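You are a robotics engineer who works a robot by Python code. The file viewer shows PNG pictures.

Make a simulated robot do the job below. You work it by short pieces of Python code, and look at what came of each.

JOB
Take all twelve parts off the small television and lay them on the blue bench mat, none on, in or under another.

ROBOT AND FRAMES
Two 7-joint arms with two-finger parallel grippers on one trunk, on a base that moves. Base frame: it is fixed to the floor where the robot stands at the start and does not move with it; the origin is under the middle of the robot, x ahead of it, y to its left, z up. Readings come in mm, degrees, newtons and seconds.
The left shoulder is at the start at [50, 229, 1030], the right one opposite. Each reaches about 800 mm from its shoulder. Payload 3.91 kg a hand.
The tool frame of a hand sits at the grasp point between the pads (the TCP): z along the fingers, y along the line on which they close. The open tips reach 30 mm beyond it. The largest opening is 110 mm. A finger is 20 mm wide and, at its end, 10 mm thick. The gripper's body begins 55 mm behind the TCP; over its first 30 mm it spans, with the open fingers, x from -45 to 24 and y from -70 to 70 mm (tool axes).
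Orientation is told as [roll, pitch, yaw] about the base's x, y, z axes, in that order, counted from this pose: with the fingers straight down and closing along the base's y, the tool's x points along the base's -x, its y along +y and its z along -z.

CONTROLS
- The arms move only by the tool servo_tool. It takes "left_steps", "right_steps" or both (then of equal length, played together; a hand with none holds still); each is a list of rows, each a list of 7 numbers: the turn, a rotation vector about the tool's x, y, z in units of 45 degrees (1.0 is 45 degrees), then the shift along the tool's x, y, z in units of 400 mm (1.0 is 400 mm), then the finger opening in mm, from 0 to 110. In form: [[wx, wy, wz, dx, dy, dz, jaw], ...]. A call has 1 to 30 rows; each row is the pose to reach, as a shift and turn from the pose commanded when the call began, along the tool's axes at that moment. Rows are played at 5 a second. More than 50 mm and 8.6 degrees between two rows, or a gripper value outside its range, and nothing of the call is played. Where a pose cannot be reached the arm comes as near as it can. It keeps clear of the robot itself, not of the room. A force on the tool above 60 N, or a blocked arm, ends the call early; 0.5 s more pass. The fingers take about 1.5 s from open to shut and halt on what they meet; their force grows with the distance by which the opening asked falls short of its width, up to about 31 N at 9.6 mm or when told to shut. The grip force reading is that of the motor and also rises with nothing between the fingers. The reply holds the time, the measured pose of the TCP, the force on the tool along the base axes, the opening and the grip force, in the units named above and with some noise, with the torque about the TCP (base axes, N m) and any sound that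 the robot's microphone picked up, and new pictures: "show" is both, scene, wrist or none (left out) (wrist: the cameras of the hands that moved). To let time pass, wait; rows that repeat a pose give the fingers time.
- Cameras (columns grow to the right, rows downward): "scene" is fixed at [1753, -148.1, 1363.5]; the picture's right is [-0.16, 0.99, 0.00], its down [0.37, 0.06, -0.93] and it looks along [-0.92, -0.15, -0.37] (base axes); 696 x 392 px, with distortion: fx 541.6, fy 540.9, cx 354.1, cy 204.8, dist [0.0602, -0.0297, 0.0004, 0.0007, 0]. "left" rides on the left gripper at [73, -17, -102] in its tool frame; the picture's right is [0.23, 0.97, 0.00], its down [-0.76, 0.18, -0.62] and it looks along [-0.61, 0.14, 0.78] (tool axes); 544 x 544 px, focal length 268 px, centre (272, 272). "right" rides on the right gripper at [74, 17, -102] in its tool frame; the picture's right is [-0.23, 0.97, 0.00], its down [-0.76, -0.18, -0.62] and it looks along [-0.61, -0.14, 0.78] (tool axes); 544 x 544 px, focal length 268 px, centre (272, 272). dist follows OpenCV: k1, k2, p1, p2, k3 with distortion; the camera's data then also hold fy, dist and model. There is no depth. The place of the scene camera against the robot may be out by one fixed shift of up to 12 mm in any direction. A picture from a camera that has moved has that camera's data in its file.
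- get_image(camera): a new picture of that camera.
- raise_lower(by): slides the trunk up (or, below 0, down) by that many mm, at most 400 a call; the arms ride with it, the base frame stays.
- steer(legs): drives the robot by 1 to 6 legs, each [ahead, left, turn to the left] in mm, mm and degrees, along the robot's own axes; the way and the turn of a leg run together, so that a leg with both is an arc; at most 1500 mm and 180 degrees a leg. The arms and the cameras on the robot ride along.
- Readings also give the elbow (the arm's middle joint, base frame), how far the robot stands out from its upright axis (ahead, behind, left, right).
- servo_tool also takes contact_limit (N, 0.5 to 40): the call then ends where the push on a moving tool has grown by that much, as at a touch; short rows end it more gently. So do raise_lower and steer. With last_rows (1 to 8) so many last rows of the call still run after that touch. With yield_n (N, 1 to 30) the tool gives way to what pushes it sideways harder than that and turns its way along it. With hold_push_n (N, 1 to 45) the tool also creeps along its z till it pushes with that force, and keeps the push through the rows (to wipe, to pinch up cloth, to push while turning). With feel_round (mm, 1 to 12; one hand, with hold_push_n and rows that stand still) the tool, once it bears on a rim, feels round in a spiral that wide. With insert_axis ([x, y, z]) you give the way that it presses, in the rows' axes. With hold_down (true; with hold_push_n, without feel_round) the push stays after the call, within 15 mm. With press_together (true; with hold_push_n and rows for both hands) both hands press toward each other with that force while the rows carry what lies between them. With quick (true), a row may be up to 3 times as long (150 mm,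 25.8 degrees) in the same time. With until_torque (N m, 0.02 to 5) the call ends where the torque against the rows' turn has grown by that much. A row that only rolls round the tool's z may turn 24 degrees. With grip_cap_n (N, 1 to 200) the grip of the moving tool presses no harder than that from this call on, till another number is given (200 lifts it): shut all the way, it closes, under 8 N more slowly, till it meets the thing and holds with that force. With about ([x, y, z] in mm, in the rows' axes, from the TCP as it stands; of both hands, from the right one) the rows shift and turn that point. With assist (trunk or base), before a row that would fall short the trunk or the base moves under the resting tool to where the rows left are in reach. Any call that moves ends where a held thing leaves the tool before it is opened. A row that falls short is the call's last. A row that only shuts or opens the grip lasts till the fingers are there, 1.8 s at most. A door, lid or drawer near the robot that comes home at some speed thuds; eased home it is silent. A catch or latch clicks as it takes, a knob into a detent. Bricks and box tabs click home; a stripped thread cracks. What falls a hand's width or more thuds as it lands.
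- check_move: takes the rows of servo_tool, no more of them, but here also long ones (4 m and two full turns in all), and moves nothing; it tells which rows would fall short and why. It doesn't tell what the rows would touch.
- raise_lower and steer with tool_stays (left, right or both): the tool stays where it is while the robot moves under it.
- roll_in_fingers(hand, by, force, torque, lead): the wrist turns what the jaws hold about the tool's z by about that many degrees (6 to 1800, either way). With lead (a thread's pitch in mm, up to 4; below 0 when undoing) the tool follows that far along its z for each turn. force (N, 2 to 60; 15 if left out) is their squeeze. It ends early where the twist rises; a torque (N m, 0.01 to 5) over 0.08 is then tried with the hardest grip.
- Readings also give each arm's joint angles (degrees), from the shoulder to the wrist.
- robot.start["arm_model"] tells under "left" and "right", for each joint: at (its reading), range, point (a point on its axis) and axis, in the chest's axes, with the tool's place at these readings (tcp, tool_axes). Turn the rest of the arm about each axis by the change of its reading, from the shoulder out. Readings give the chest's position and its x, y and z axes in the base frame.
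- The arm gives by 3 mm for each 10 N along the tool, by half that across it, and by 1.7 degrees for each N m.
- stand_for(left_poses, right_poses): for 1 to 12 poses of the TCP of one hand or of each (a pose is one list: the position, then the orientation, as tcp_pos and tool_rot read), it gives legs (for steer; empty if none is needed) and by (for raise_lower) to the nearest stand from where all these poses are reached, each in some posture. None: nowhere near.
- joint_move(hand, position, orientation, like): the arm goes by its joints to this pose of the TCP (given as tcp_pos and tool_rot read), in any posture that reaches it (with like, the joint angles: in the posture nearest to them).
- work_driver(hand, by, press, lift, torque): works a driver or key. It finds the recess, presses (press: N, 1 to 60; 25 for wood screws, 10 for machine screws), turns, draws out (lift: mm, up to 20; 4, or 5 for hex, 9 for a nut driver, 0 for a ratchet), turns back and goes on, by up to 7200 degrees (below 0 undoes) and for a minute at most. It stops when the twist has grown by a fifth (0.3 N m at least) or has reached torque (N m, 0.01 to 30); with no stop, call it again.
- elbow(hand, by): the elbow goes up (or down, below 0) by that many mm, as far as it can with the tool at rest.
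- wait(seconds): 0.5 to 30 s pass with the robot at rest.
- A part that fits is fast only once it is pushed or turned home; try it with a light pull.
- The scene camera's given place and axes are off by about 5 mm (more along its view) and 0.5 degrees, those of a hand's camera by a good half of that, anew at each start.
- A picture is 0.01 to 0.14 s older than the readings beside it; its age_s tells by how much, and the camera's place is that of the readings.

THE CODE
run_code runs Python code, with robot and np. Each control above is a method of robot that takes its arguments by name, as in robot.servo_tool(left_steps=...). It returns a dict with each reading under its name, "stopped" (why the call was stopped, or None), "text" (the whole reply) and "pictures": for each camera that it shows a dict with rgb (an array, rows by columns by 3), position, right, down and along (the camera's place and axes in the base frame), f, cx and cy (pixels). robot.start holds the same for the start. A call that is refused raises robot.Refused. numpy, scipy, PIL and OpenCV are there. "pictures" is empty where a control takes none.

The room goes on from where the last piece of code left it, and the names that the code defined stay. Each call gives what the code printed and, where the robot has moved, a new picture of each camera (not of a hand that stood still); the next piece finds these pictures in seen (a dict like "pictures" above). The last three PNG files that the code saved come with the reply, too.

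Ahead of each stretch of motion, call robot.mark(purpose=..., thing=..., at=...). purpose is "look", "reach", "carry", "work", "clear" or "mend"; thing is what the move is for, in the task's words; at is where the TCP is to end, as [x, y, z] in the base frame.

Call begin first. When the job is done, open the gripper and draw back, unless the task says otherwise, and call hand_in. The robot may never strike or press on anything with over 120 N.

Request:
begin()

```text
The code runs in /workdir/runs/start0.
t: 0.0
left_tcp_pos: [495.8, 125.4, 1092.2]
left_tool_rot: [0.0, -0.1, 0.2]
left_contact_force: [-0.2, -0.5, -0.7]
left_moment: [0.0, 0.02, 0.01]
left_grip_width: 110.0
left_grasp_force: 0.1
left_joint angles: [125.8, 22.4, -100.8, 69.9, -60.0, 104.4, -131.7]
left_elbow: [290.7, 330.1, 1201.2]
right_tcp_pos: [349.4, -224.6, 1124.3]
right_tool_rot: [0.0, 0.1, -0.1]
right_contact_force: [0.2, -0.1, -0.7]
right_moment: [-0.01, -0.01, 0.01]
right_grip_width: 110.0
right_grasp_force: 0.1
right_joint angles: [132.3, 49.7, -88.5, 102.5, -53.4, 115.2, -118.3]
right_elbow: [207.4, -453.1, 1175.2]
trunk travel left (down, up): [-250.0, 253.0]
robot x, y, heading: [1.7, 3.0, -0.3]
stands out: [544.0, 295.0, 398.0, 515.0]
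chest position: [0.8, 0.7, 1030.2]
chest axes: [[1.0, 0.0, 0.0], [0.0, 1.0, 0.0], [0.0, 0.0, 1.0]]
at 0 s; pictures: scene, right, left
```

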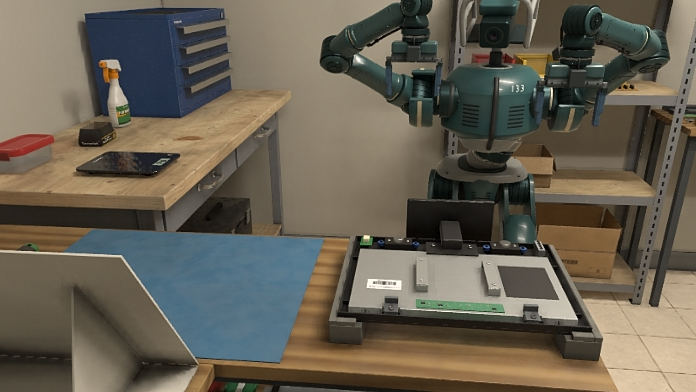

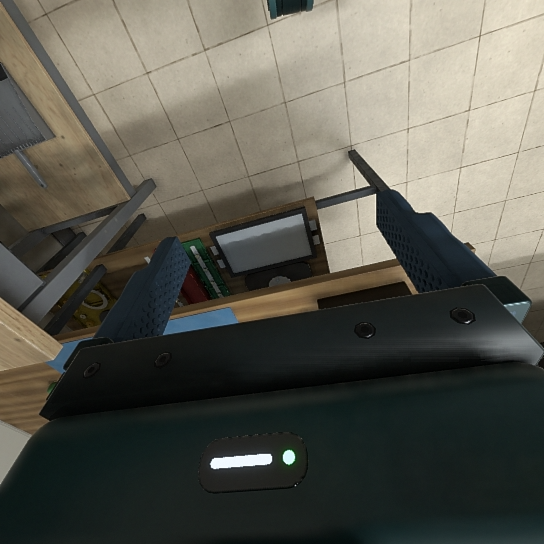

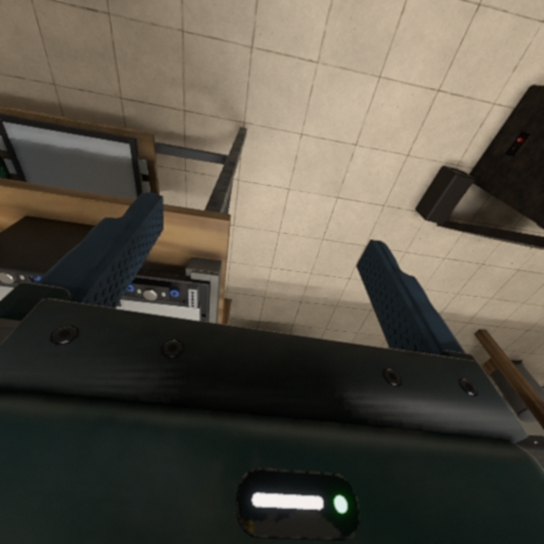

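```python
from PIL import Image
import cv2
print(robot.start.keys())
for k,v in robot.start['pictures'].items():
    print(k,{a:(b if a!='rgb' else b.shape) for a,b in v.items()})
print(robot.start['arm_model'])
im=robot.start['pictures']['scene']['rgb']
Image.fromarray(im).crop((320,180,620,370)).resize((1500,950),Image.LANCZOS).save('z1.png')
Image.fromarray(im).resize((1392,784),Image.LANCZOS).save('z2.png')
```

```text
dict_keys(['stopped', 'text', 't', 'left_tcp_pos', 'left_tool_rot', 'left_contact_force', 'left_moment', 'left_grip_width', 'left_grasp_force', 'left_joint angles', 'left_elbow', 'right_tcp_pos', 'right_tool_rot', 'right_contact_force', 'right_moment', 'right_grip_width', 'right_grasp_force', 'right_joint angles', 'right_elbow', 'trunk travel left (down, up)', 'robot x, y, heading', 'stands out', 'chest position', 'chest axes', 'pictures', 'arm_model'])
scene {'position': array([1753. , -148.1, 1363.5]), 'right': array([-0.1618,  0.9868,  0.    ]), 'down': array([ 0.3696,  0.0606, -0.9272]), 'along': array([-0.915 , -0.1501, -0.3745]), 'f': 541.6, 'cx': 354.1, 'cy': 204.8, 'fy': 540.9, 'dist': array([ 0.0602, -0.0297,  0.0004,  0.0007,  0.    ]), 'model': 'radial', 'age_s': 0.104, 'rgb': (392, 696, 3)}
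right {'position': array([ 275.2, -208.5, 1227.2]), 'right': array([0.2273, 0.9739, 0.0022]), 'down': array([ 0.7614, -0.1792,  0.623 ]), 'along': array([ 0.6072, -0.14  , -0.7822]), 'f': 268.1, 'cx': 272.0, 'cy': 272.0, 'age_s': 0.033, 'rgb': (544, 544, 3)}
left {'position': array([ 421.3,  108.6, 1194.2]), 'right': array([-2.292e-01,  9.733e-01, -5.000e-04]), 'down': array([0.7614, 0.1796, 0.623 ]), 'along': array([ 0.6065,  0.1423, -0.7823]), 'f': 268.1, 'cx': 272.0, 'cy': 272.0, 'age_s': 0.023, 'rgb': (544, 544, 3)}
{'left': {'at': [125.8, 22.39, -100.77, 69.89, -60.0, 104.38, -131.73], 'range': [[-66.0, 170.0], [-23.0, 147.0], [-147.0, 147.0], [2.0, 144.0], [-164.0, 164.0], [-115.0, 115.0], [-172.0, 172.0]], 'point': [[50.0, 164.6, 0.0], [50.0, 229.0, 0.0], [119.7, 264.4, 50.3], [290.7, 328.9, 169.0], [364.0, 273.0, 202.6], [495.6, 125.7, 253.5], [495.7, 125.7, 198.5]], 'axis': [[0.0, -1.0, 0.0], [-0.5849, 0.0, 0.8111], [-0.75, -0.3808, -0.5409], [0.5169, 0.1728, -0.8384], [-0.6455, 0.722, -0.2492], [0.7454, 0.6666, 0.0005], [-0.001, 0.0003, 1.0]], 'slides': [False, False, False, False, False, False, False], 'tcp': [495.8, 125.6, 63.5], 'tool_axes': [[-1.0, -0.0013, -0.001], [-0.0013, 1.0, -0.0003], [0.001, -0.0003, -1.0]]}, 'right': {'at': [132.29, 49.67, -88.49, 102.47, -53.35, 115.16, -118.33], 'range': [[-66.0, 170.0], [-23.0, 147.0], [-147.0, 147.0], [2.0, 144.0], [-164.0, 164.0], [-115.0, 115.0], [-172.0, 172.0]], 'point': [[50.0, -164.6, 0.0], [50.0, -229.0, 0.0], [94.5, -299.9, 40.5], [209.3, -452.4, 145.7], [262.3, -388.0, 197.3], [350.0, -225.5, 284.2], [350.0, -225.5, 229.2]], 'axis': [[0.0, -1.0, 0.0], [0.6729, 0.0, -0.7398], [0.4788, -0.7623, 0.4355], [-0.6875, -0.0171, 0.726], [0.4297, 0.7964, 0.4256], [-0.8801, 0.4749, 0.0], [0.0003, 0.0004, -1.0]], 'slides':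 [False, False, False, False, False, False, False], 'tcp': [350.0, -225.5, 94.2], 'tool_axes': [[-1.0, 0.0004, -0.0003], [0.0004, 1.0, 0.0004], [0.0003, 0.0004, -1.0]]}}
at 0 s; pictures: z1.png, z2.png
```

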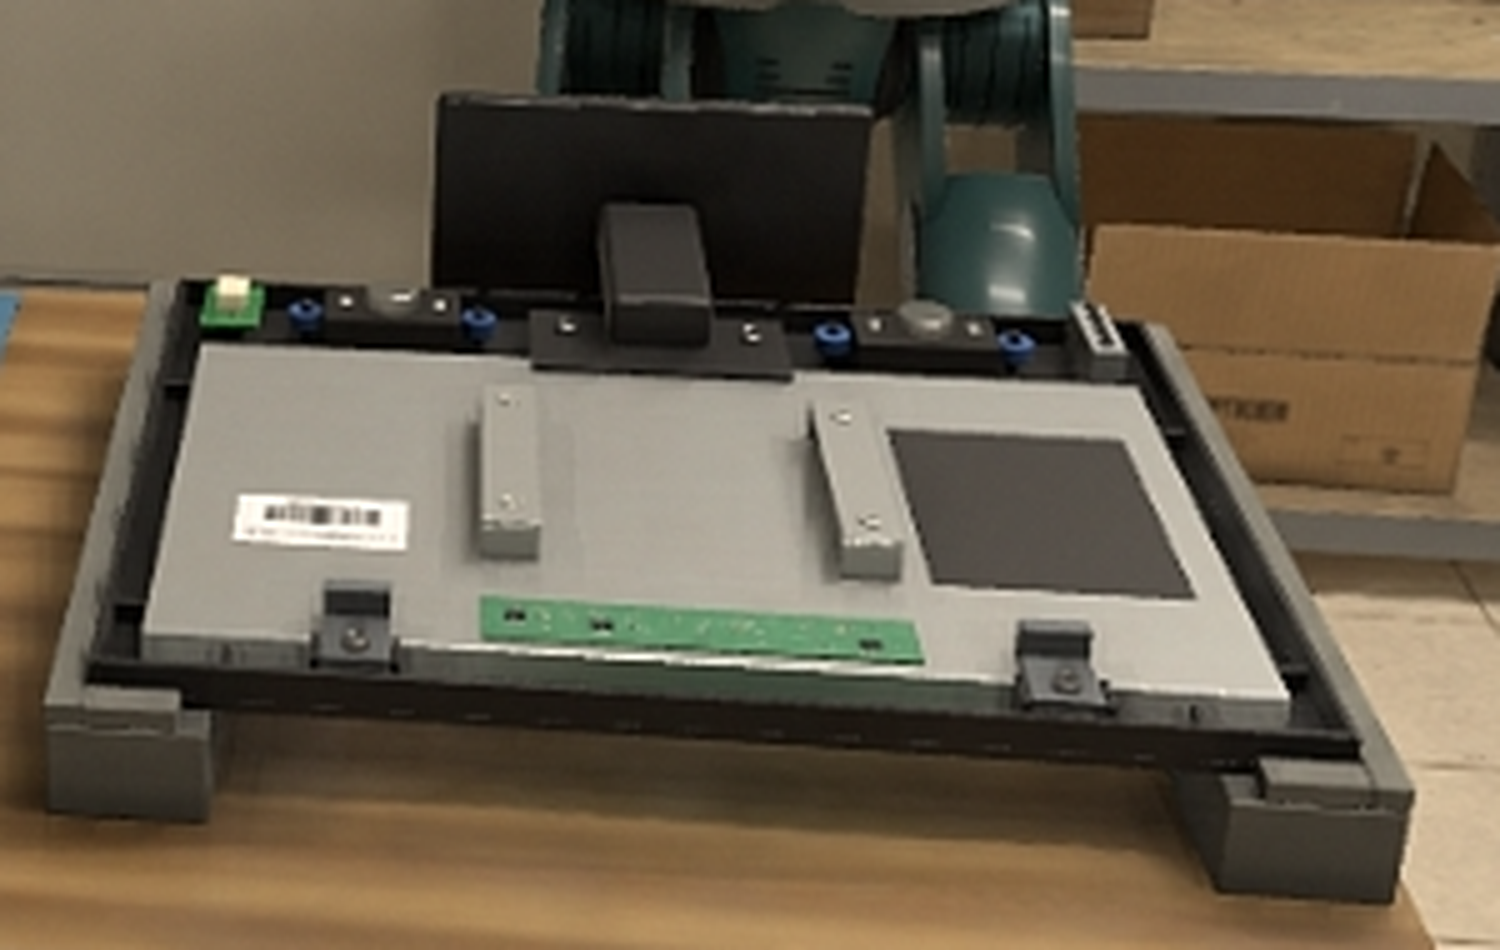

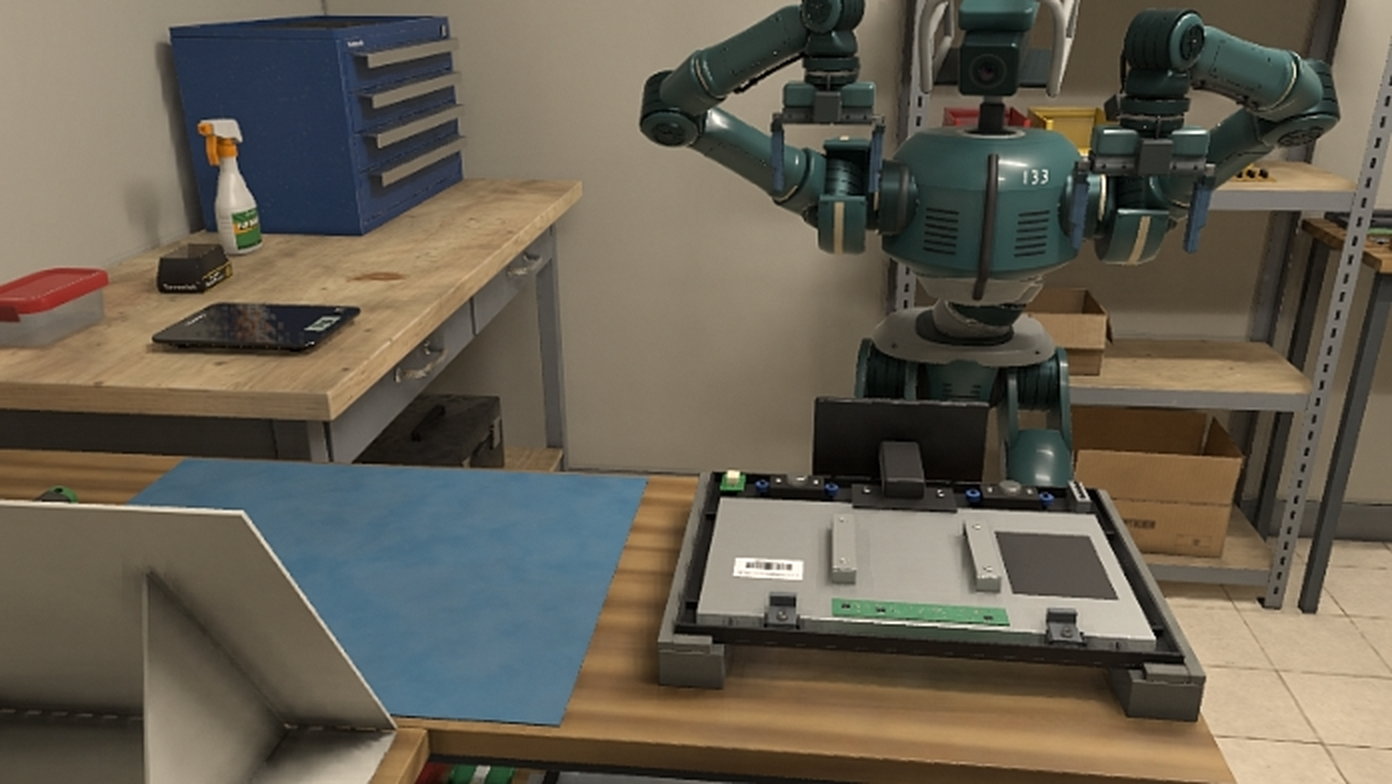

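```python
from scipy.spatial.transform import Rotation as R
def ray(p,u,v):
    if 'dist' in p and p.get('dist') is not None:
        K=np.array([[p['f'],0,p['cx']],[0,p.get('fy',p['f']),p['cy']],[0,0,1]])
        x,y=cv2.undistortPoints(np.array([[[u,v]]],float),K,np.array(p['dist'],float))[0,0]
    else:
        x,y=(u-p['cx'])/p['f'],(v-p['cy'])/p['f']
    d=np.array(p['along'])+x*np.array(p['right'])+y*np.array(p['down'])
    return np.array(p['position'],float),d/np.linalg.norm(d)
def onz(p,u,v,z):
    o,d=ray(p,u,v); return o+d*(z-o[2])/d[2]
def proj(p,P):
    P=np.atleast_2d(np.array(P,float))-p['position']
    z=P@p['along']; x=P@p['right']/z; y=P@p['down']/z
    if 'dist' in p and p.get('dist') is not None:
        k1,k2,p1,p2,k3=p['dist']; r2=x*x+y*y; f=1+k1*r2+k2*r2*r2+k3*r2**3
        x,y=x*f+2*p1*x*y+p2*(r2+2*x*x), y*f+p1*(r2+2*y*y)+2*p2*x*y
    return np.stack([p['f']*x+p['cx'],p.get('fy',p['f'])*y+p['cy']],-1).squeeze()
def tri(*obs):
    A=np.zeros((3,3));b=np.zeros(3);rs=[]
    for p,u,v in obs:
        o,d=ray(p,u,v);M=np.eye(3)-np.outer(d,d);A+=M;b+=M@o;rs.append((o,M))
    X=np.linalg.solve(A,b)
    return X.round(1),[round(float(np.linalg.norm(M@(X-o))),1) for o,M in rs]
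from PIL import ImageDraw
def zoom(p,box,s,name,grid=True,step=None):
    im=Image.fromarray(p['rgb']).crop(box).resize((int((box[2]-box[0])*s),int((box[3]-box[1])*s)),Image.BICUBIC)
    if grid:
        d=ImageDraw.Draw(im); step=step or (10 if s>=6 else 20)
        for u in range(-(-box[0]//step)*step,box[2],step):
            x=(u+0.5-box[0])*s; d.line([(x,0),(x,8)],fill=(255,255,0)); d.text((x+2,8),str(u),fill=(255,255,0))
        for v in range(-(-box[1]//step)*step,box[3],step):
            y=(v+0.5-box[1])*s; d.line([(0,y),(8,y)],fill=(255,255,0)); d.text((10,y-5),str(v),fill=(255,255,0))
    im.save(name)
P0=robot.start['pictures']
zoom(P0['left'],(0,190,250,340),6,'z1.png')
zoom(P0['scene'],(0,200,350,392),4,'z2.png')
zoom(P0['right'],(0,180,440,420),3,'z3.png')
print(tri((P0['left'],150,295),(P0['scene'],505,244)))
print(tri((P0['left'],193,297),(P0['scene'],539,246)))
```

```text
(array([747.4, -10.8, 888.1]), [0.4, 0.4])
(array([739.4,  54.6, 885.1]), [0.5, 0.5])
at 0 s; pictures: z1.png, z2.png, z3.png
```

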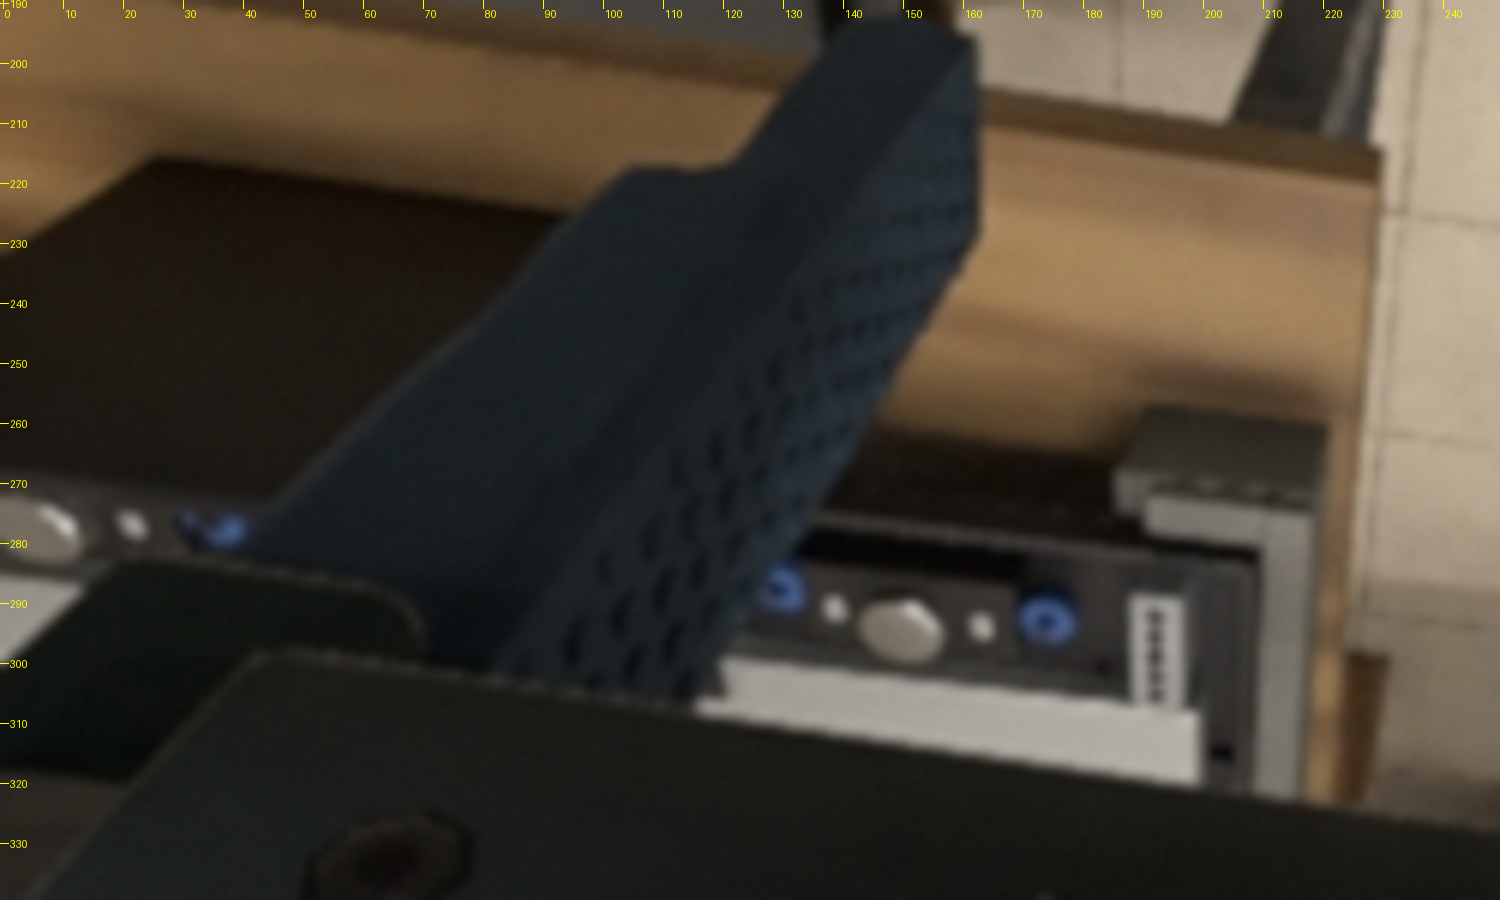

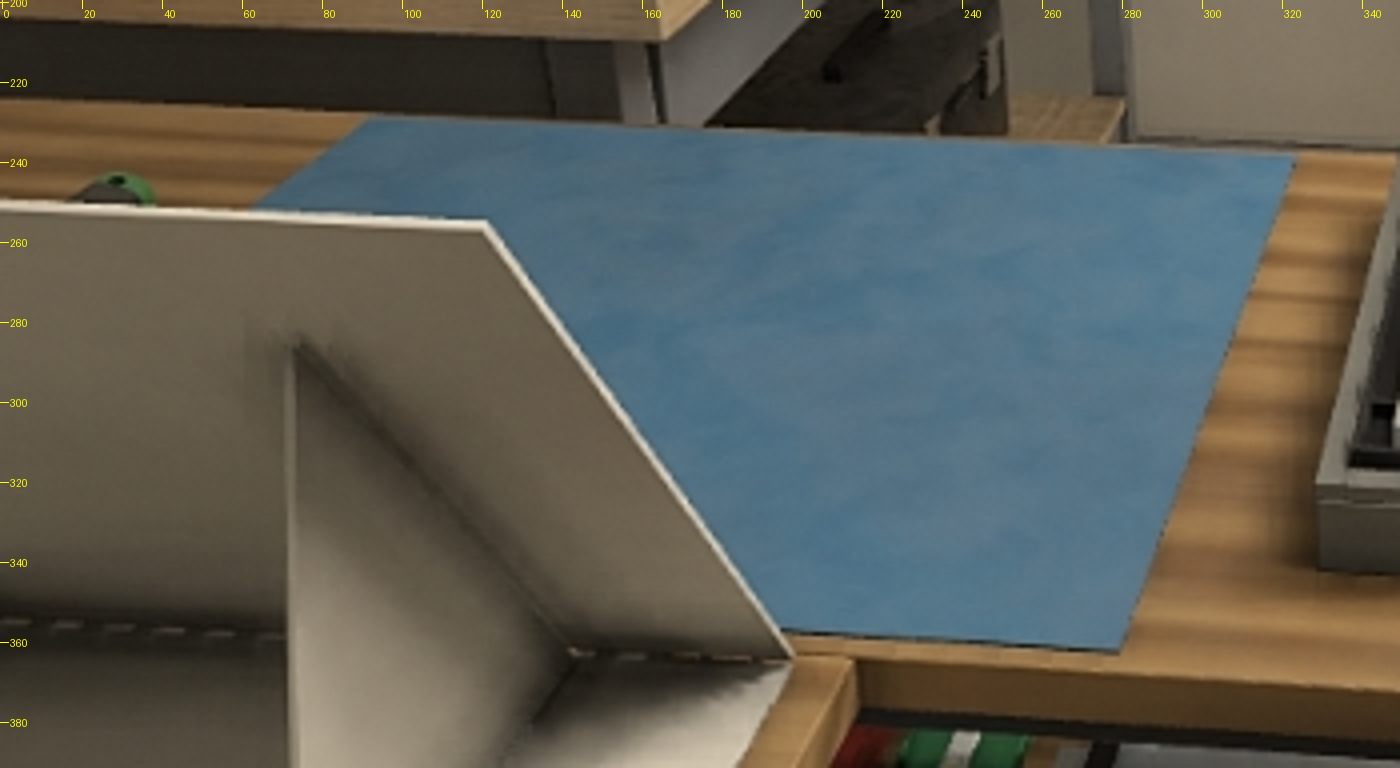

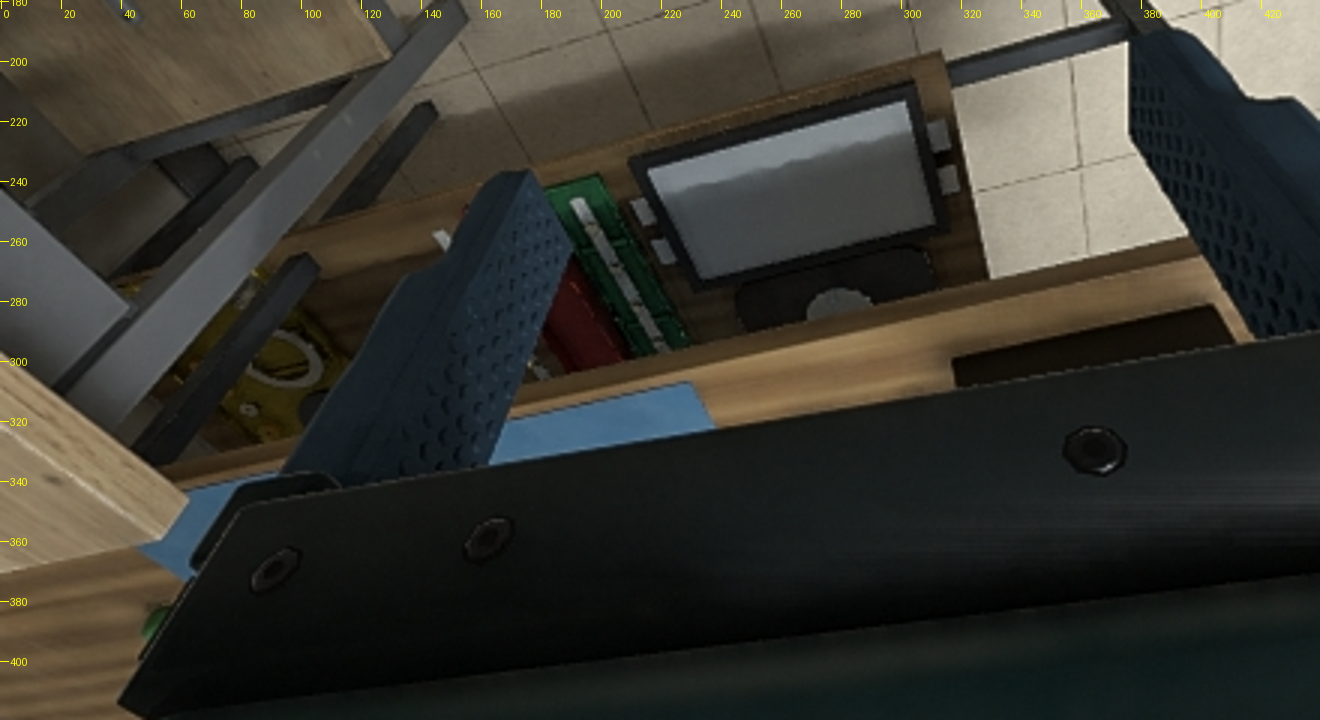

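```python
S=P0['scene']
print('mat corner',tri((P0['right'],230,307),(S,323.5,238.5)))
for z in (810,820,830):
    print(z,[onz(S,u,v,z).round() for u,v in [(92,228.5),(323.5,238.5),(279,362),(197,363),(330,342),(361,344),(565,358),(599,360),(613,385)]])
print('table corner',[onz(P0['left'],229,220,z).round() for z in (810,820,830)])
print('side table corner',tri((P0['right'],63,345),(S,166,196)),tri((P0['right'],53,359),(S,0,190)))
for z in (880,):
    print([onz(S,u,v,z).round() for u,v in [(360,249),(547,257),(349,307),(577,320),(391,308),(533,316),(421,260),(421,280),(488,263),(494,284),(433,245),(470,246),(367,238)]])
zoom(S,(330,190,470,350),9,'z1.png')
zoom(S,(460,190,610,365),9,'z2.png')
```

```text
mat corner (array([ 660.3, -394. ,  826.6]), [4.6, 4.6])
810 [array([ 656., -975.,  810.]), array([ 622., -407.,  810.]), array([1076., -380.,  810.]), array([1098., -506.,  810.]), array([1012., -310.,  810.]), array([1009., -259.,  810.]), array([990.,  67., 810.]), array([985., 118., 810.]), array([1043.,  124.,  810.])]
820 [array([ 676., -960.,  820.]), array([ 643., -402.,  820.]), array([1088., -375.,  820.]), array([1110., -500.,  820.]), array([1026., -308.,  820.]), array([1023., -257.,  820.]), array([1004.,   63.,  820.]), array([999., 113., 820.]), array([1056.,  119.,  820.])]
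830 [array([ 696., -946.,  830.]), array([ 663., -397.,  830.]), array([1100., -371.,  830.]), array([1121., -493.,  830.]), array([1039., -305.,  830.]), array([1036., -255.,  830.]), array([1017.,   59.,  830.]), array([1013.,  109.,  830.]), array([1068.,  114.,  830.])]
table corner [array([632.,  88., 810.]), array([627.,  88., 820.]), array([621.,  89., 830.])]
side table corner (array([ 644. , -768.3,  886.9]), [18.8, 18.8]) (array([  792.7, -1013.3,   870.5]), [99.2, 99.2])
[array([ 801., -292.,  880.]), array([775.,  65., 880.]), array([1010., -278.,  880.]), array([986.,  76., 880.]), array([1002., -211.,  880.]), array([987.,  11., 880.]), array([ 828., -171.,  880.]), array([ 904., -167.,  880.]), array([819., -47., 880.]), array([896., -42., 880.]), array([ 759., -150.,  880.]), array([752., -78., 880.]), array([ 749., -286.,  880.])]
at 0 s; pictures: z1.png, z2.png
```

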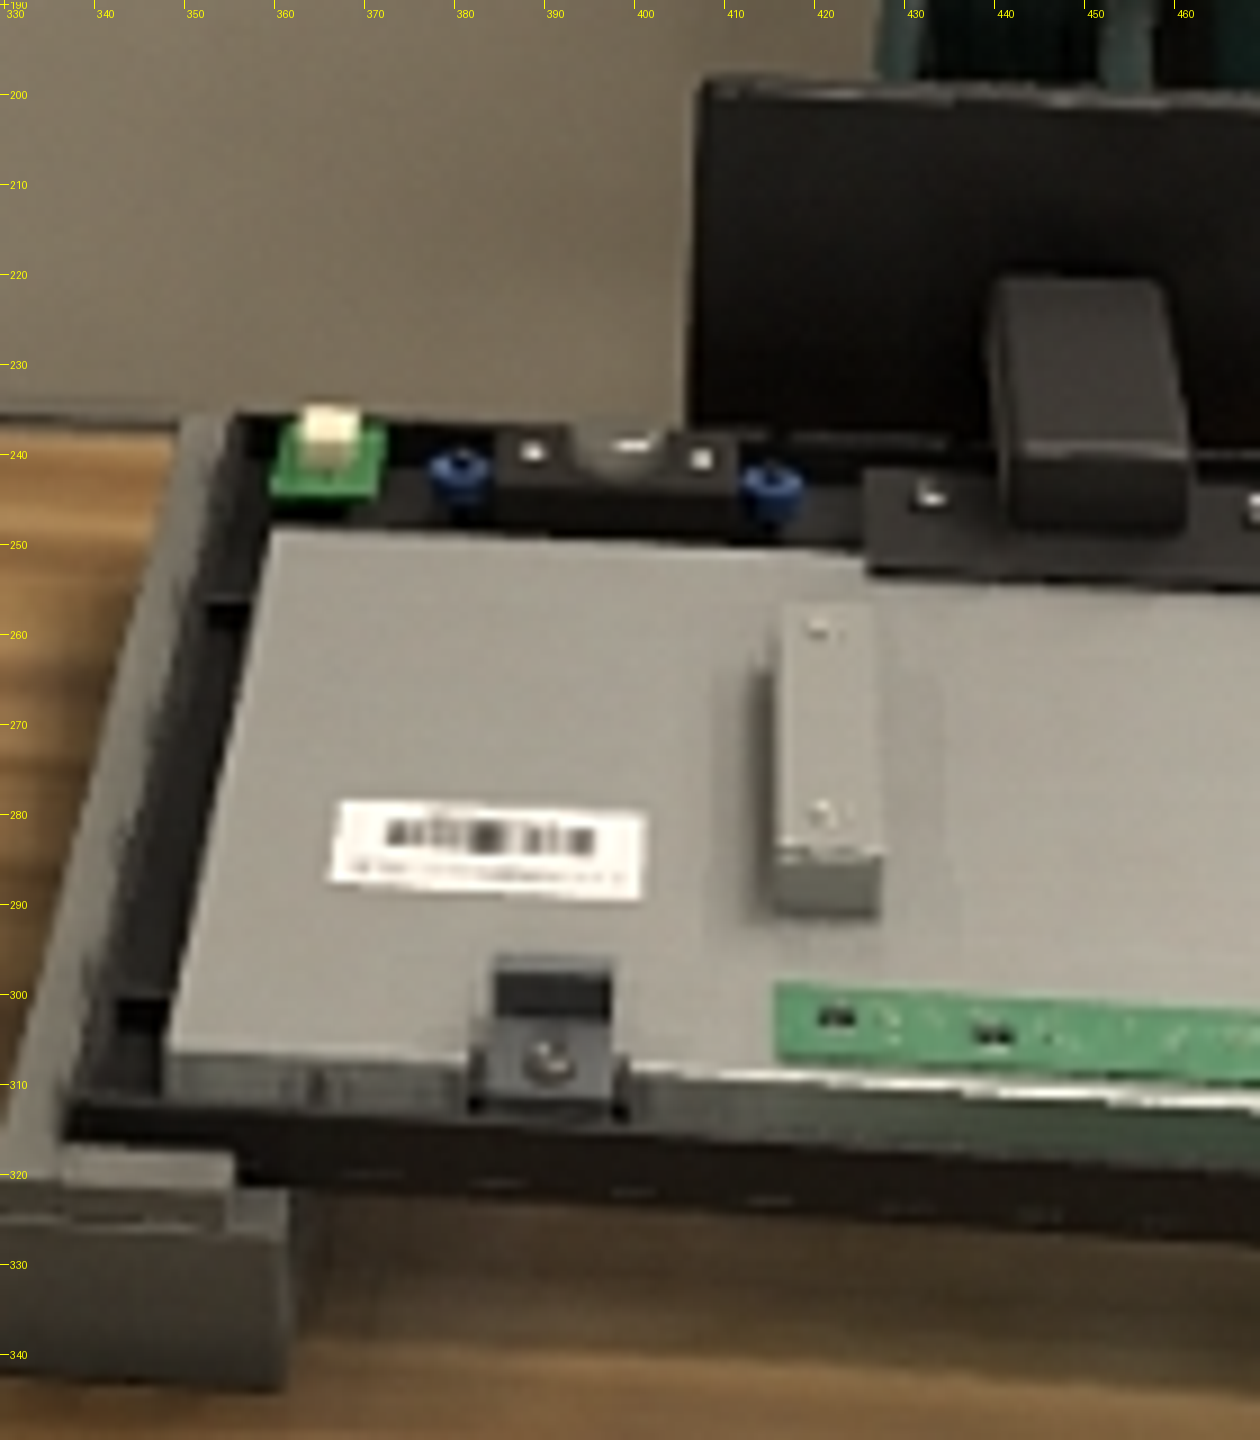

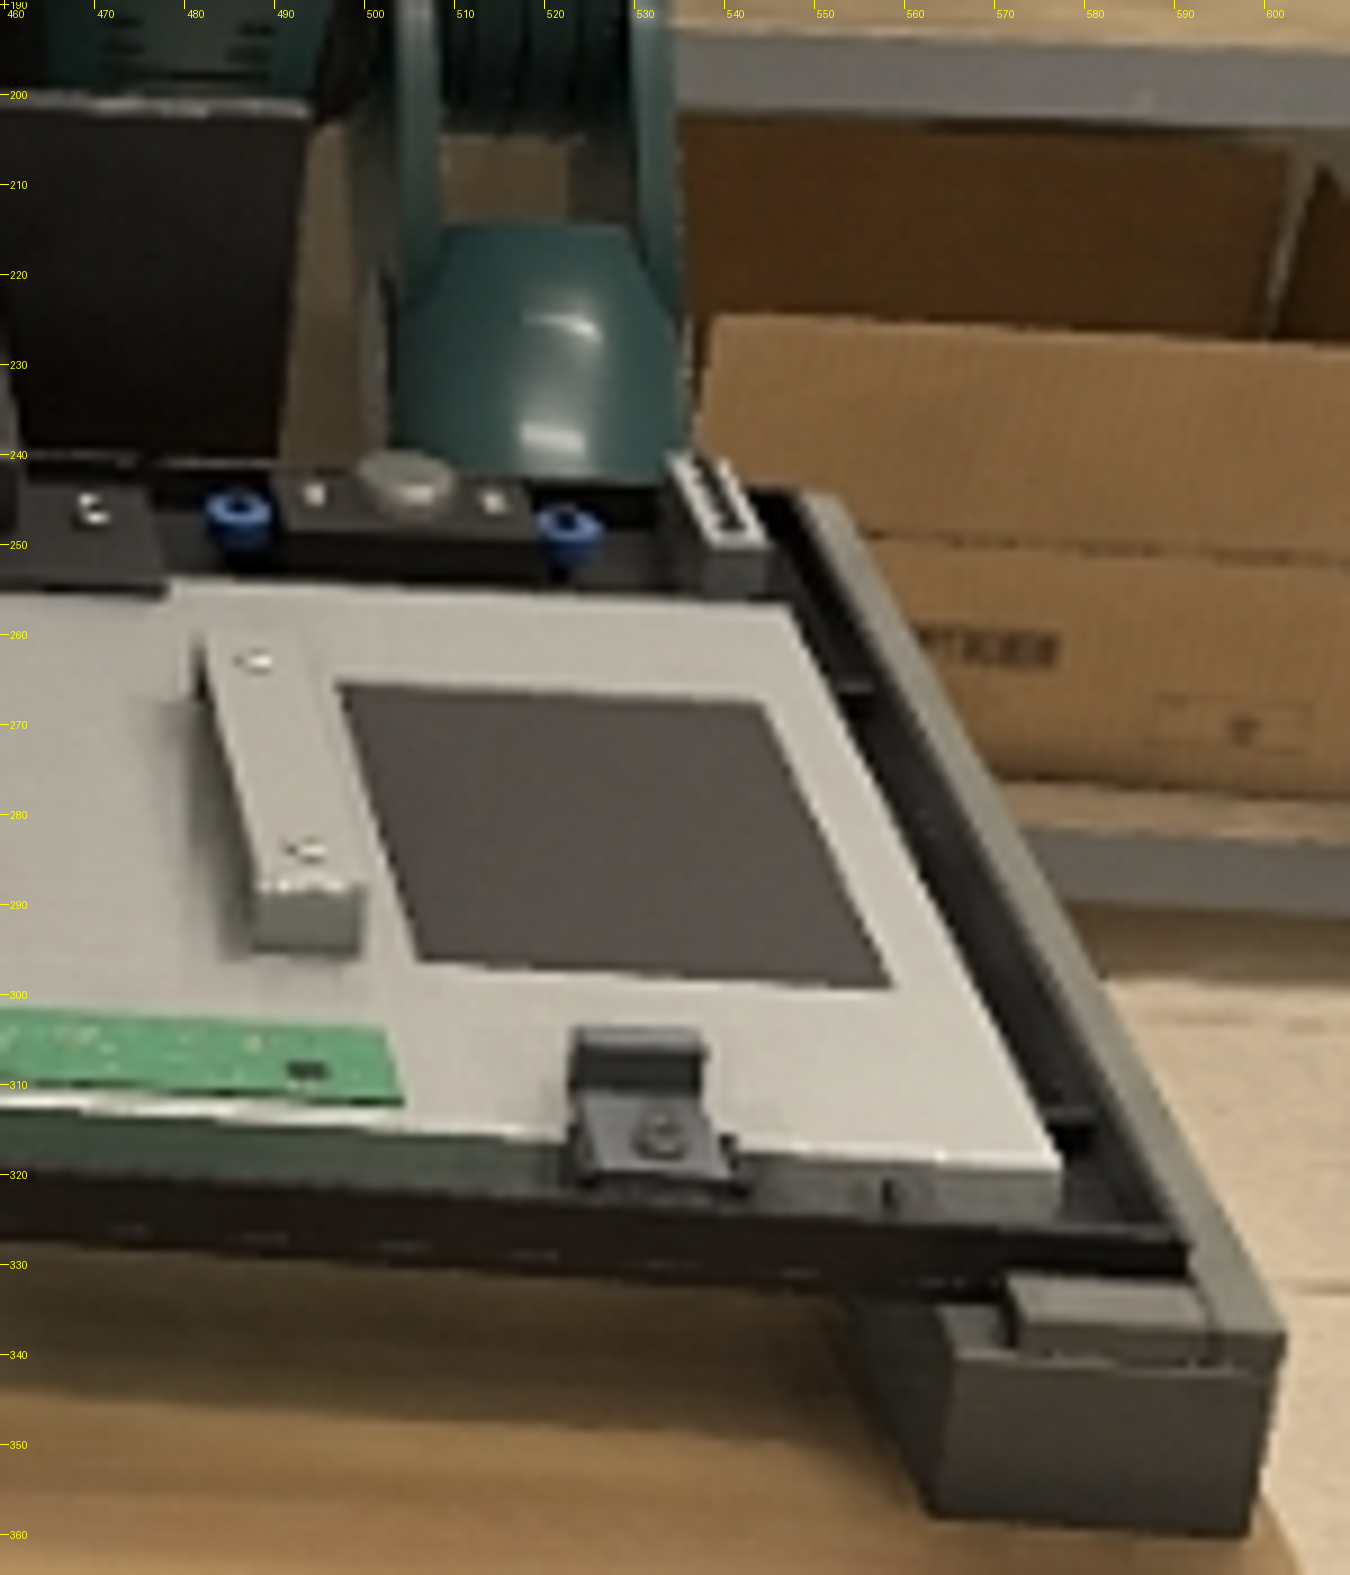

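```python
Rr=P0['right'];Ll=P0['left']
print('tool',tri((Rr,52,387),(S,29,246)))
# card top corner
o,d=ray(S,121,255); B=onz(S,197,363,826); n=np.array([-0.06,1,0]); t=((B-o)@n)/(d@n); print('card',B,o+t*d)
for z in (0,100,200,300):
    print('wheel',z,onz(Rr,290,17,z).round(),onz(Rr,270,18,z).round(),onz(Rr,313,10,z).round())
print('shelf corner',tri((Rr,313,197),(Ll,154,135)))
print('leg foot',tri((Rr,352,151),(Ll,243,128)), onz(Ll,243,128,0),onz(Rr,352,151,0))
print('table edge R',[onz(Rr,u,v,826).round() for u,v in [(395,265),(330,283),(240,302),(180,316),(60,341)]])
print('side table', [onz(S,u,v,z).round() for z in (850,870,890,910) for u,v in [(165,196),(291,90)]])
print('side table R', [onz(Rr,u,v,z).round() for z in (850,870,890,910) for u,v in [(63,345),(0,297)]])
print('side leg feet',onz(Rr,152,183,0),onz(Rr,142,215,0))
Image.fromarray(Rr['rgb']).resize((1088,1088),Image.BICUBIC).save('z1.png')
Image.fromarray(Ll['rgb']).resize((1088,1088),Image.BICUBIC).save('z2.png')
```

```text
tool (array([ 841. , -982.9,  843.8]), [9.4, 9.4])
card [1116.74853109 -496.01349227  826.        ] [1266.01244412 -487.05765749 1087.86230788]
wheel 0 [ 184. -123.    0.] [ 172. -188.    0.] [185. -46.   0.]
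wheel 100 [ 192. -130.  100.] [ 180. -190.  100.] [192. -59. 100.]
wheel 200 [ 199. -137.  200.] [ 188. -192.  200.] [200. -73. 200.]
wheel 300 [ 207. -144.  300.] [ 197. -193.  300.] [207. -86. 300.]
shelf corner (array([ 644.9, -159.1,  410.4]), [3.2, 3.2])
leg foot (array([647.6,  48.5,  42.6]), [3.1, 3.1]) [659.02897875  45.03792777   0.        ] [657.87748173  58.81324345   0.        ]
table edge R [array([623., -52., 826.]), array([ 640., -175.,  826.]), array([ 650., -364.,  826.]), array([ 661., -505.,  826.]), array([ 676., -824.,  826.])]
side table [array([ 518., -853.,  850.]), array([-1053.,  -948.,   850.]), array([ 566., -826.,  870.]), array([-944., -916.,  870.]), array([ 614., -798.,  890.]), array([-835., -885.,  890.]), array([ 662., -771.,  910.]), array([-725., -854.,  910.])]
side table R [array([ 667., -791.,  850.]), array([ 508., -803.,  850.]), array([ 646., -760.,  870.]), array([ 495., -771.,  870.]), array([ 625., -729.,  890.]), array([ 483., -740.,  890.]), array([ 604., -698.,  910.]), array([ 471., -708.,  910.])]
side leg feet [ 588.45004152 -848.65719398    0.        ] [ 724.28899688 -977.9297958     0.        ]
at 0 s; pictures: z1.png, z2.png
```

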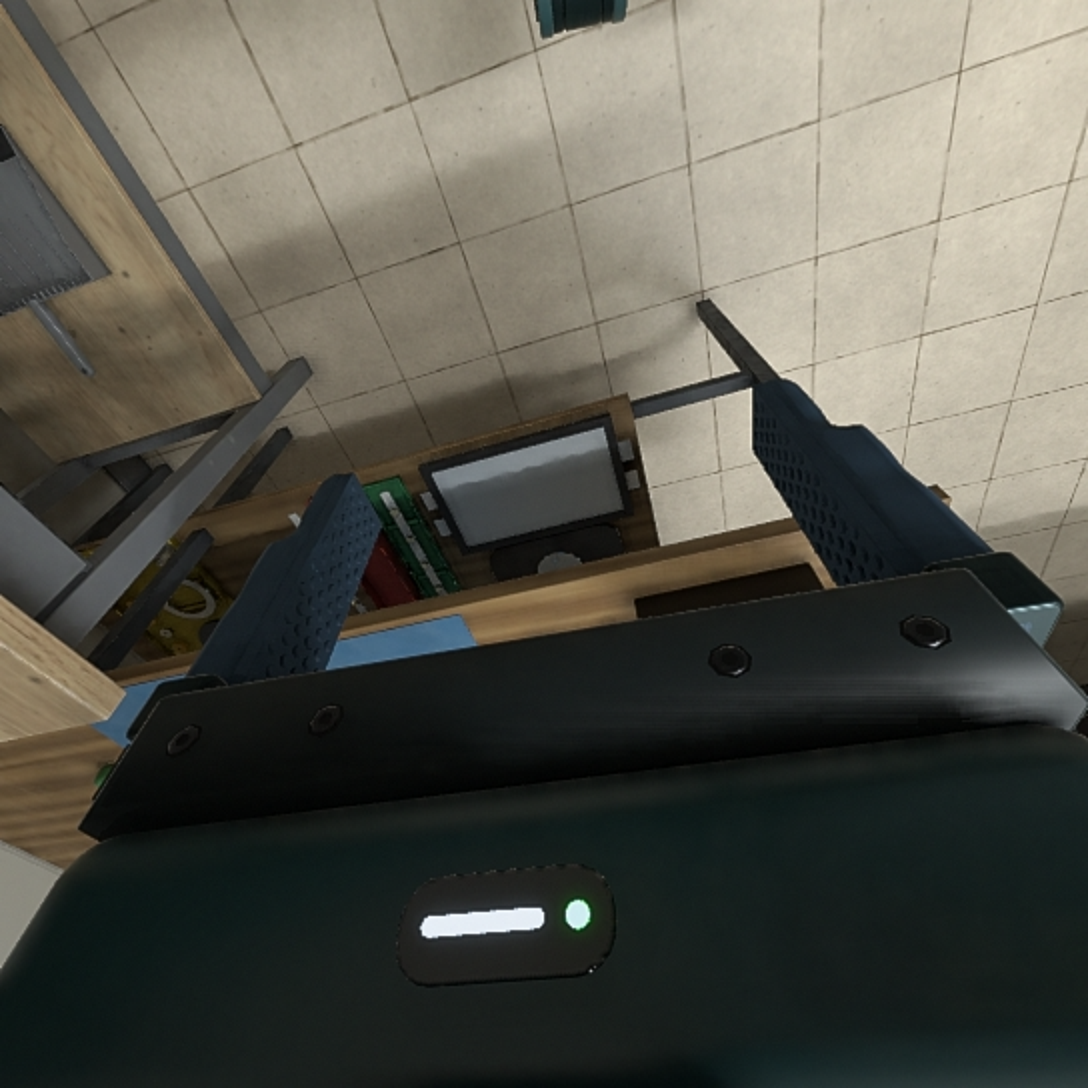

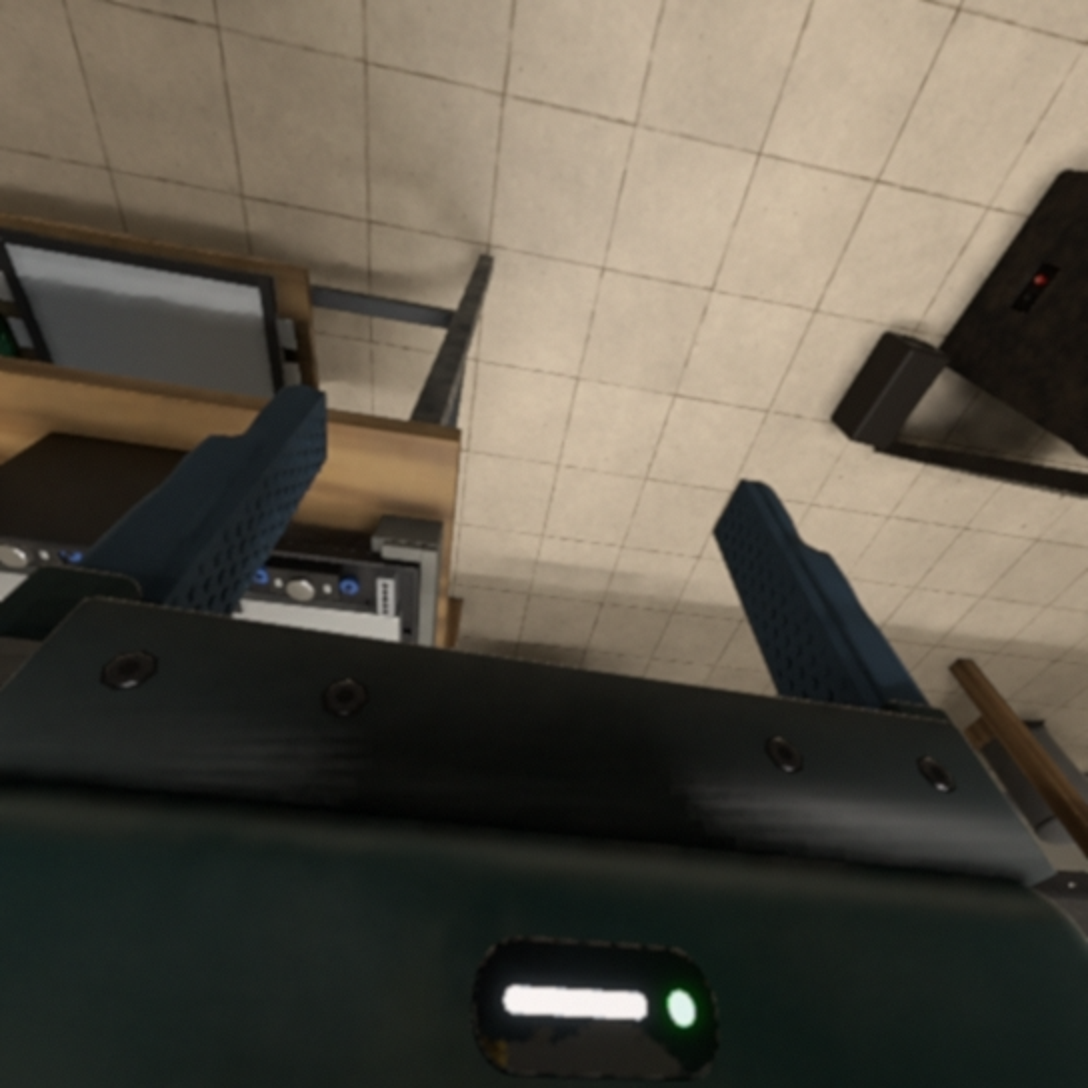

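```python
R0=np.diag([-1.,1,-1])
def rm(rpy): return R.from_euler('xyz',rpy,degrees=True).as_matrix()@R0
def rpy(M): return R.from_matrix(M@R0).as_euler('xyz',degrees=True)
AM=robot.start['arm_model']
def fk(hand,q,all=False):
    m=AM[hand]; Rt=np.eye(3); t=np.zeros(3); pts=[]; axs=[]
    for i in range(7):
        a=np.array(m['axis'][i]);a=a/np.linalg.norm(a);p=np.array(m['point'][i])
        pts.append(Rt@p+t); axs.append(Rt@a)
        Ri=R.from_rotvec(a*np.radians(q[i]-m['at'][i])).as_matrix()
        t=t+Rt@(p-Ri@p); Rt=Rt@Ri
    P=Rt@np.array(m['tcp'])+t; M=Rt@np.array(m['tool_axes']).T
    return (P,M,np.array(pts),np.array(axs)) if all else (P,M)
def ik(hand,P,M,q0,it=80):
    q=np.array(q0,float); rg=np.array(AM[hand]['range'])
    for _ in range(it):
        p,m,pts,axs=fk(hand,q,True)
        e=np.r_[(P-p),R.from_matrix(M@m.T).as_rotvec()*200]
        if np.linalg.norm(e)<0.3: break
        J=np.vstack([np.cross(axs,p-pts).T,axs.T*200])
        w=np.ones(7)
        for _2 in range(3):
            Jw=J*w; dq=w*(Jw.T@np.linalg.solve(Jw@Jw.T+100*np.eye(6),e))
            bad=((q<=rg[:,0]+1.01)&(dq<0))|((q>=rg[:,1]-1.01)&(dq>0))
            if not bad.any(): break
            w[bad]=0
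        dq=np.degrees(dq); dq*=min(1,12/max(1e-9,np.abs(dq).max()))
        q=np.clip(q+dq,rg[:,0]+1,rg[:,1]-1)
    return q,np.linalg.norm(e)
print('spray',onz(S,120,127,890).round(),'cab',onz(S,182,118,890).round(),'scale',onz(S,180,158,890).round(),onz(S,155,177,890).round(), 'tub',onz(S,45,165,890).round())
for lp,rp in [([[1000,10,1020,0,0,0],[1000,-210,1020,0,0,0]],None),(None,[[841,-983,850,0,0,0]]),([[1000,10,900,0,0,0]],[[841,-983,850,0,0,0]]),([[1100,10,900,0,0,0]],None),([[1200,-300,900,0,0,0]],None)]:
    kw={}
    if lp: kw['left_poses']=lp
    if rp: kw['right_poses']=rp
    try: print(robot.stand_for(**kw))
    except Exception as e: print(e)
```

```text
spray [   -2. -1283.   890.] cab [ -175. -1133.   890.] scale [ 315. -905.  890.] [ 487. -891.  890.] tub [  442. -1241.   890.]
{'stopped': None, 'text': 'legs: [[300.0, -150.0, 0.0], [0.0, 0.0, -60.0]]\nby: 200.0', 'legs': [[300.0, -150.0, 0.0], [0.0, 0.0, -60.0]], 'by': 200.0, 'pictures': {}}
{'stopped': None, 'text': 'legs: [[300.0, -525.0, 0.0], [0.0, 0.0, 30.0]]\nby: 0.0', 'legs': [[300.0, -525.0, 0.0], [0.0, 0.0, 30.0]], 'by': 0.0, 'pictures': {}}
{'stopped': None, 'text': 'legs: None\nby: None', 'legs': None, 'by': None, 'pictures': {}}
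{'stopped': None, 'text': 'legs: [[525.0, 375.0, 0.0], [0.0, 0.0, -90.0]]\nby: 0.0', 'legs': [[525.0, 375.0, 0.0], [0.0, 0.0, -90.0]], 'by': 0.0, 'pictures': {}}
{'stopped': None, 'text': 'legs: [[1125.0, 300.0, 0.0], [0.0, 0.0, -90.0]]\nby: 0.0', 'legs': [[1125.0, 300.0, 0.0], [0.0, 0.0, -90.0]], 'by': 0.0, 'pictures': {}}
at 0 s; pictures: scene
```

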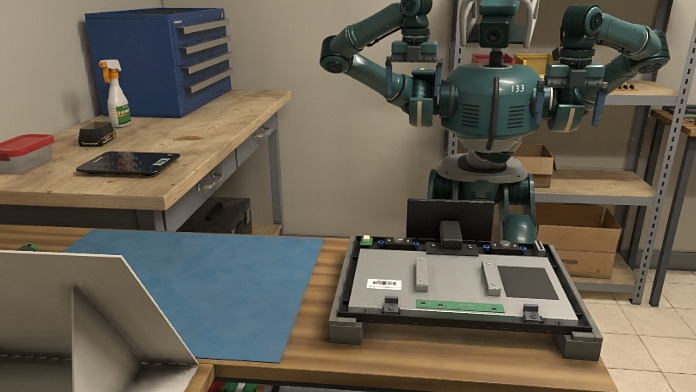

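```python
ST={}
def upd(r):
    for k,v in r.items():
        if k not in('pictures','text'): ST[k]=v
    return r
def brief(r,hands=('left','right')):
    print('t',r.get('t'),'stopped',r.get('stopped'),'base',r.get('robot x, y, heading'),'chest',r.get('chest position'))
    for h in hands:
        if h+'_tcp_pos' in r: print(' ',h,r[h+'_tcp_pos'],r[h+'_tool_rot'],'F',r[h+'_contact_force'],'M',r[h+'_moment'],'w',r[h+'_grip_width'],'g',r[h+'_grasp_force'],'q',r[h+'_joint angles'])
upd(robot.start)
robot.mark(purpose='reach',thing='television and bench mat',at=[650,-625,1124])
r=upd(robot.steer(legs=[[300,-400,0]]))
print(r['text'])
```

```text
t: 4.1
left_tcp_pos: [794.6, -269.2, 1094.1]
left_tool_rot: [0.0, -0.1, 0.2]
left_contact_force: [-0.1, -0.1, -0.4]
left_moment: [-0.01, -0.03, -0.01]
left_grip_width: 110.0
left_grasp_force: 0.0
left_joint angles: [125.8, 22.4, -100.8, 69.9, -60.0, 104.4, -131.7]
left_elbow: [591.0, -64.7, 1196.5]
right_tcp_pos: [650.2, -618.5, 1123.8]
right_tool_rot: [0.0, 0.1, -0.1]
right_contact_force: [-0.2, -0.5, -0.9]
right_moment: [-0.01, 0.01, 0.03]
right_grip_width: 110.0
right_grasp_force: 0.1
right_joint angles: [132.3, 49.7, -88.5, 102.5, -53.3, 115.2, -118.3]
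right_elbow: [509.5, -844.7, 1175.6]
trunk travel left (down, up): [-250.0, 253.0]
robot x, y, heading: [299.7, -398.0, -0.2]
stands out: [543.0, 295.0, 398.0, 515.0]
chest position: [298.7, -393.0, 1030.6]
chest axes: [[1.0, 0.0, 0.0004], [0.0, 1.0, -0.0004], [-0.0004, 0.0004, 1.0]]
at 4 s; pictures: scene, right, left
```

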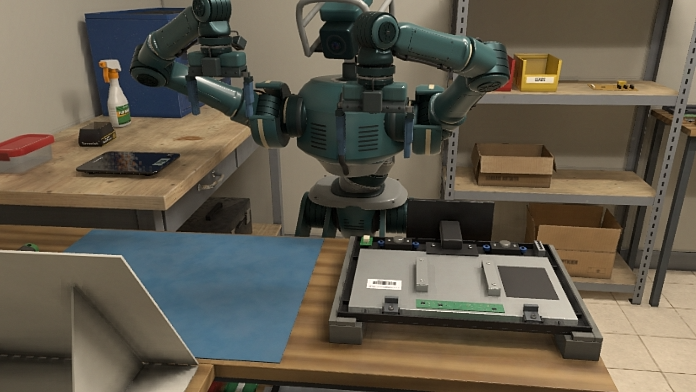

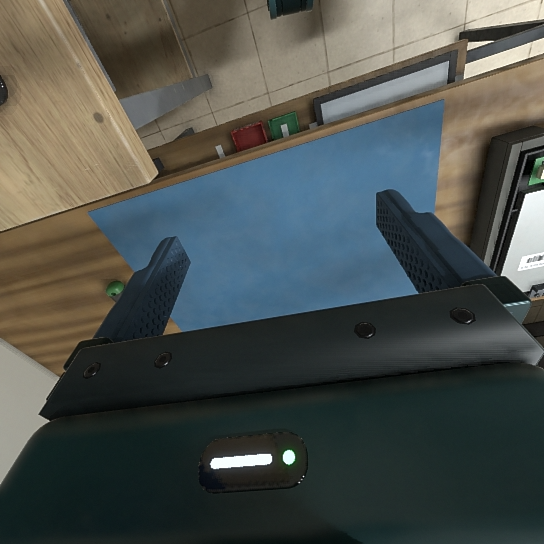

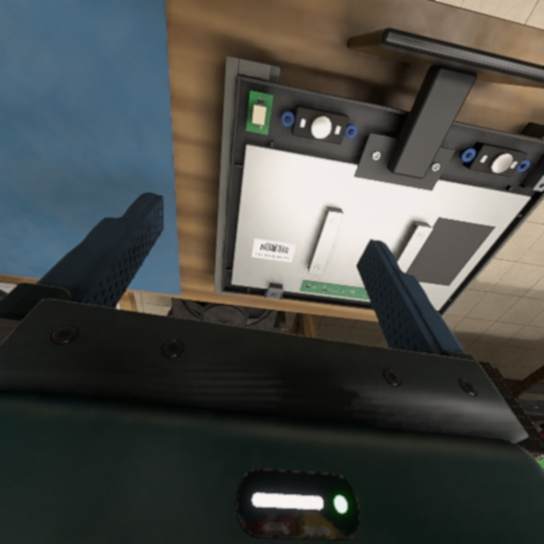

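```python
P1=dict(seen)
zoom(P1['left'],(210,10,544,330),4,'z1.png')
zoom(P1['right'],(60,220,180,340),8,'z2.png')
print(tri((P1['right'],114,290),(P0['right'],52,387),(S,29,246)))
for (a,b) in [((376,155),(433,244.5)),((436,167),(469.5,246)),((288,119),(380.5,241.5)),((351,131),(415.5,243)),((468,155),(486,246)),((245,145),(360,248.5)),((231,285),(348,306.5)),((531,197),(547,257))]:
    print(tri((P1['left'],*a),(S,*b)))
print([onz(P1['right'],u,v,826).round() for u,v in [(88,212),(444,99)]],[onz(P1['left'],u,v,826).round() for u,v in [(181,294),(164,0)]])
```

```text
(array([ 843.2, -980.6,  844.6]), [3.4, 9.3, 10.0])
(array([ 774.8, -153.3,  887.4]), [3.1, 3.1])
(array([771.2, -82.2, 887.7]), [2.9, 2.9])
(array([ 764.5, -257.2,  881.8]), [1.2, 1.2])
(array([ 759.9, -188. ,  881.1]), [2.7, 2.7])
(array([752.5, -49.7, 880.6]), [3.7, 3.7])
(array([ 799.3, -295. ,  880.3]), [2.3, 2.3])
(array([1006.7, -282.6,  878.5]), [2.0, 2.0])
(array([777.9,  61.9, 878.1]), [4.0, 4.0])
[array([ 697., -937.,  826.]), array([ 664., -399.,  826.])] [array([1099., -373.,  826.]), array([ 702., -398.,  826.])]
at 4 s; pictures: z1.png, z2.png
```

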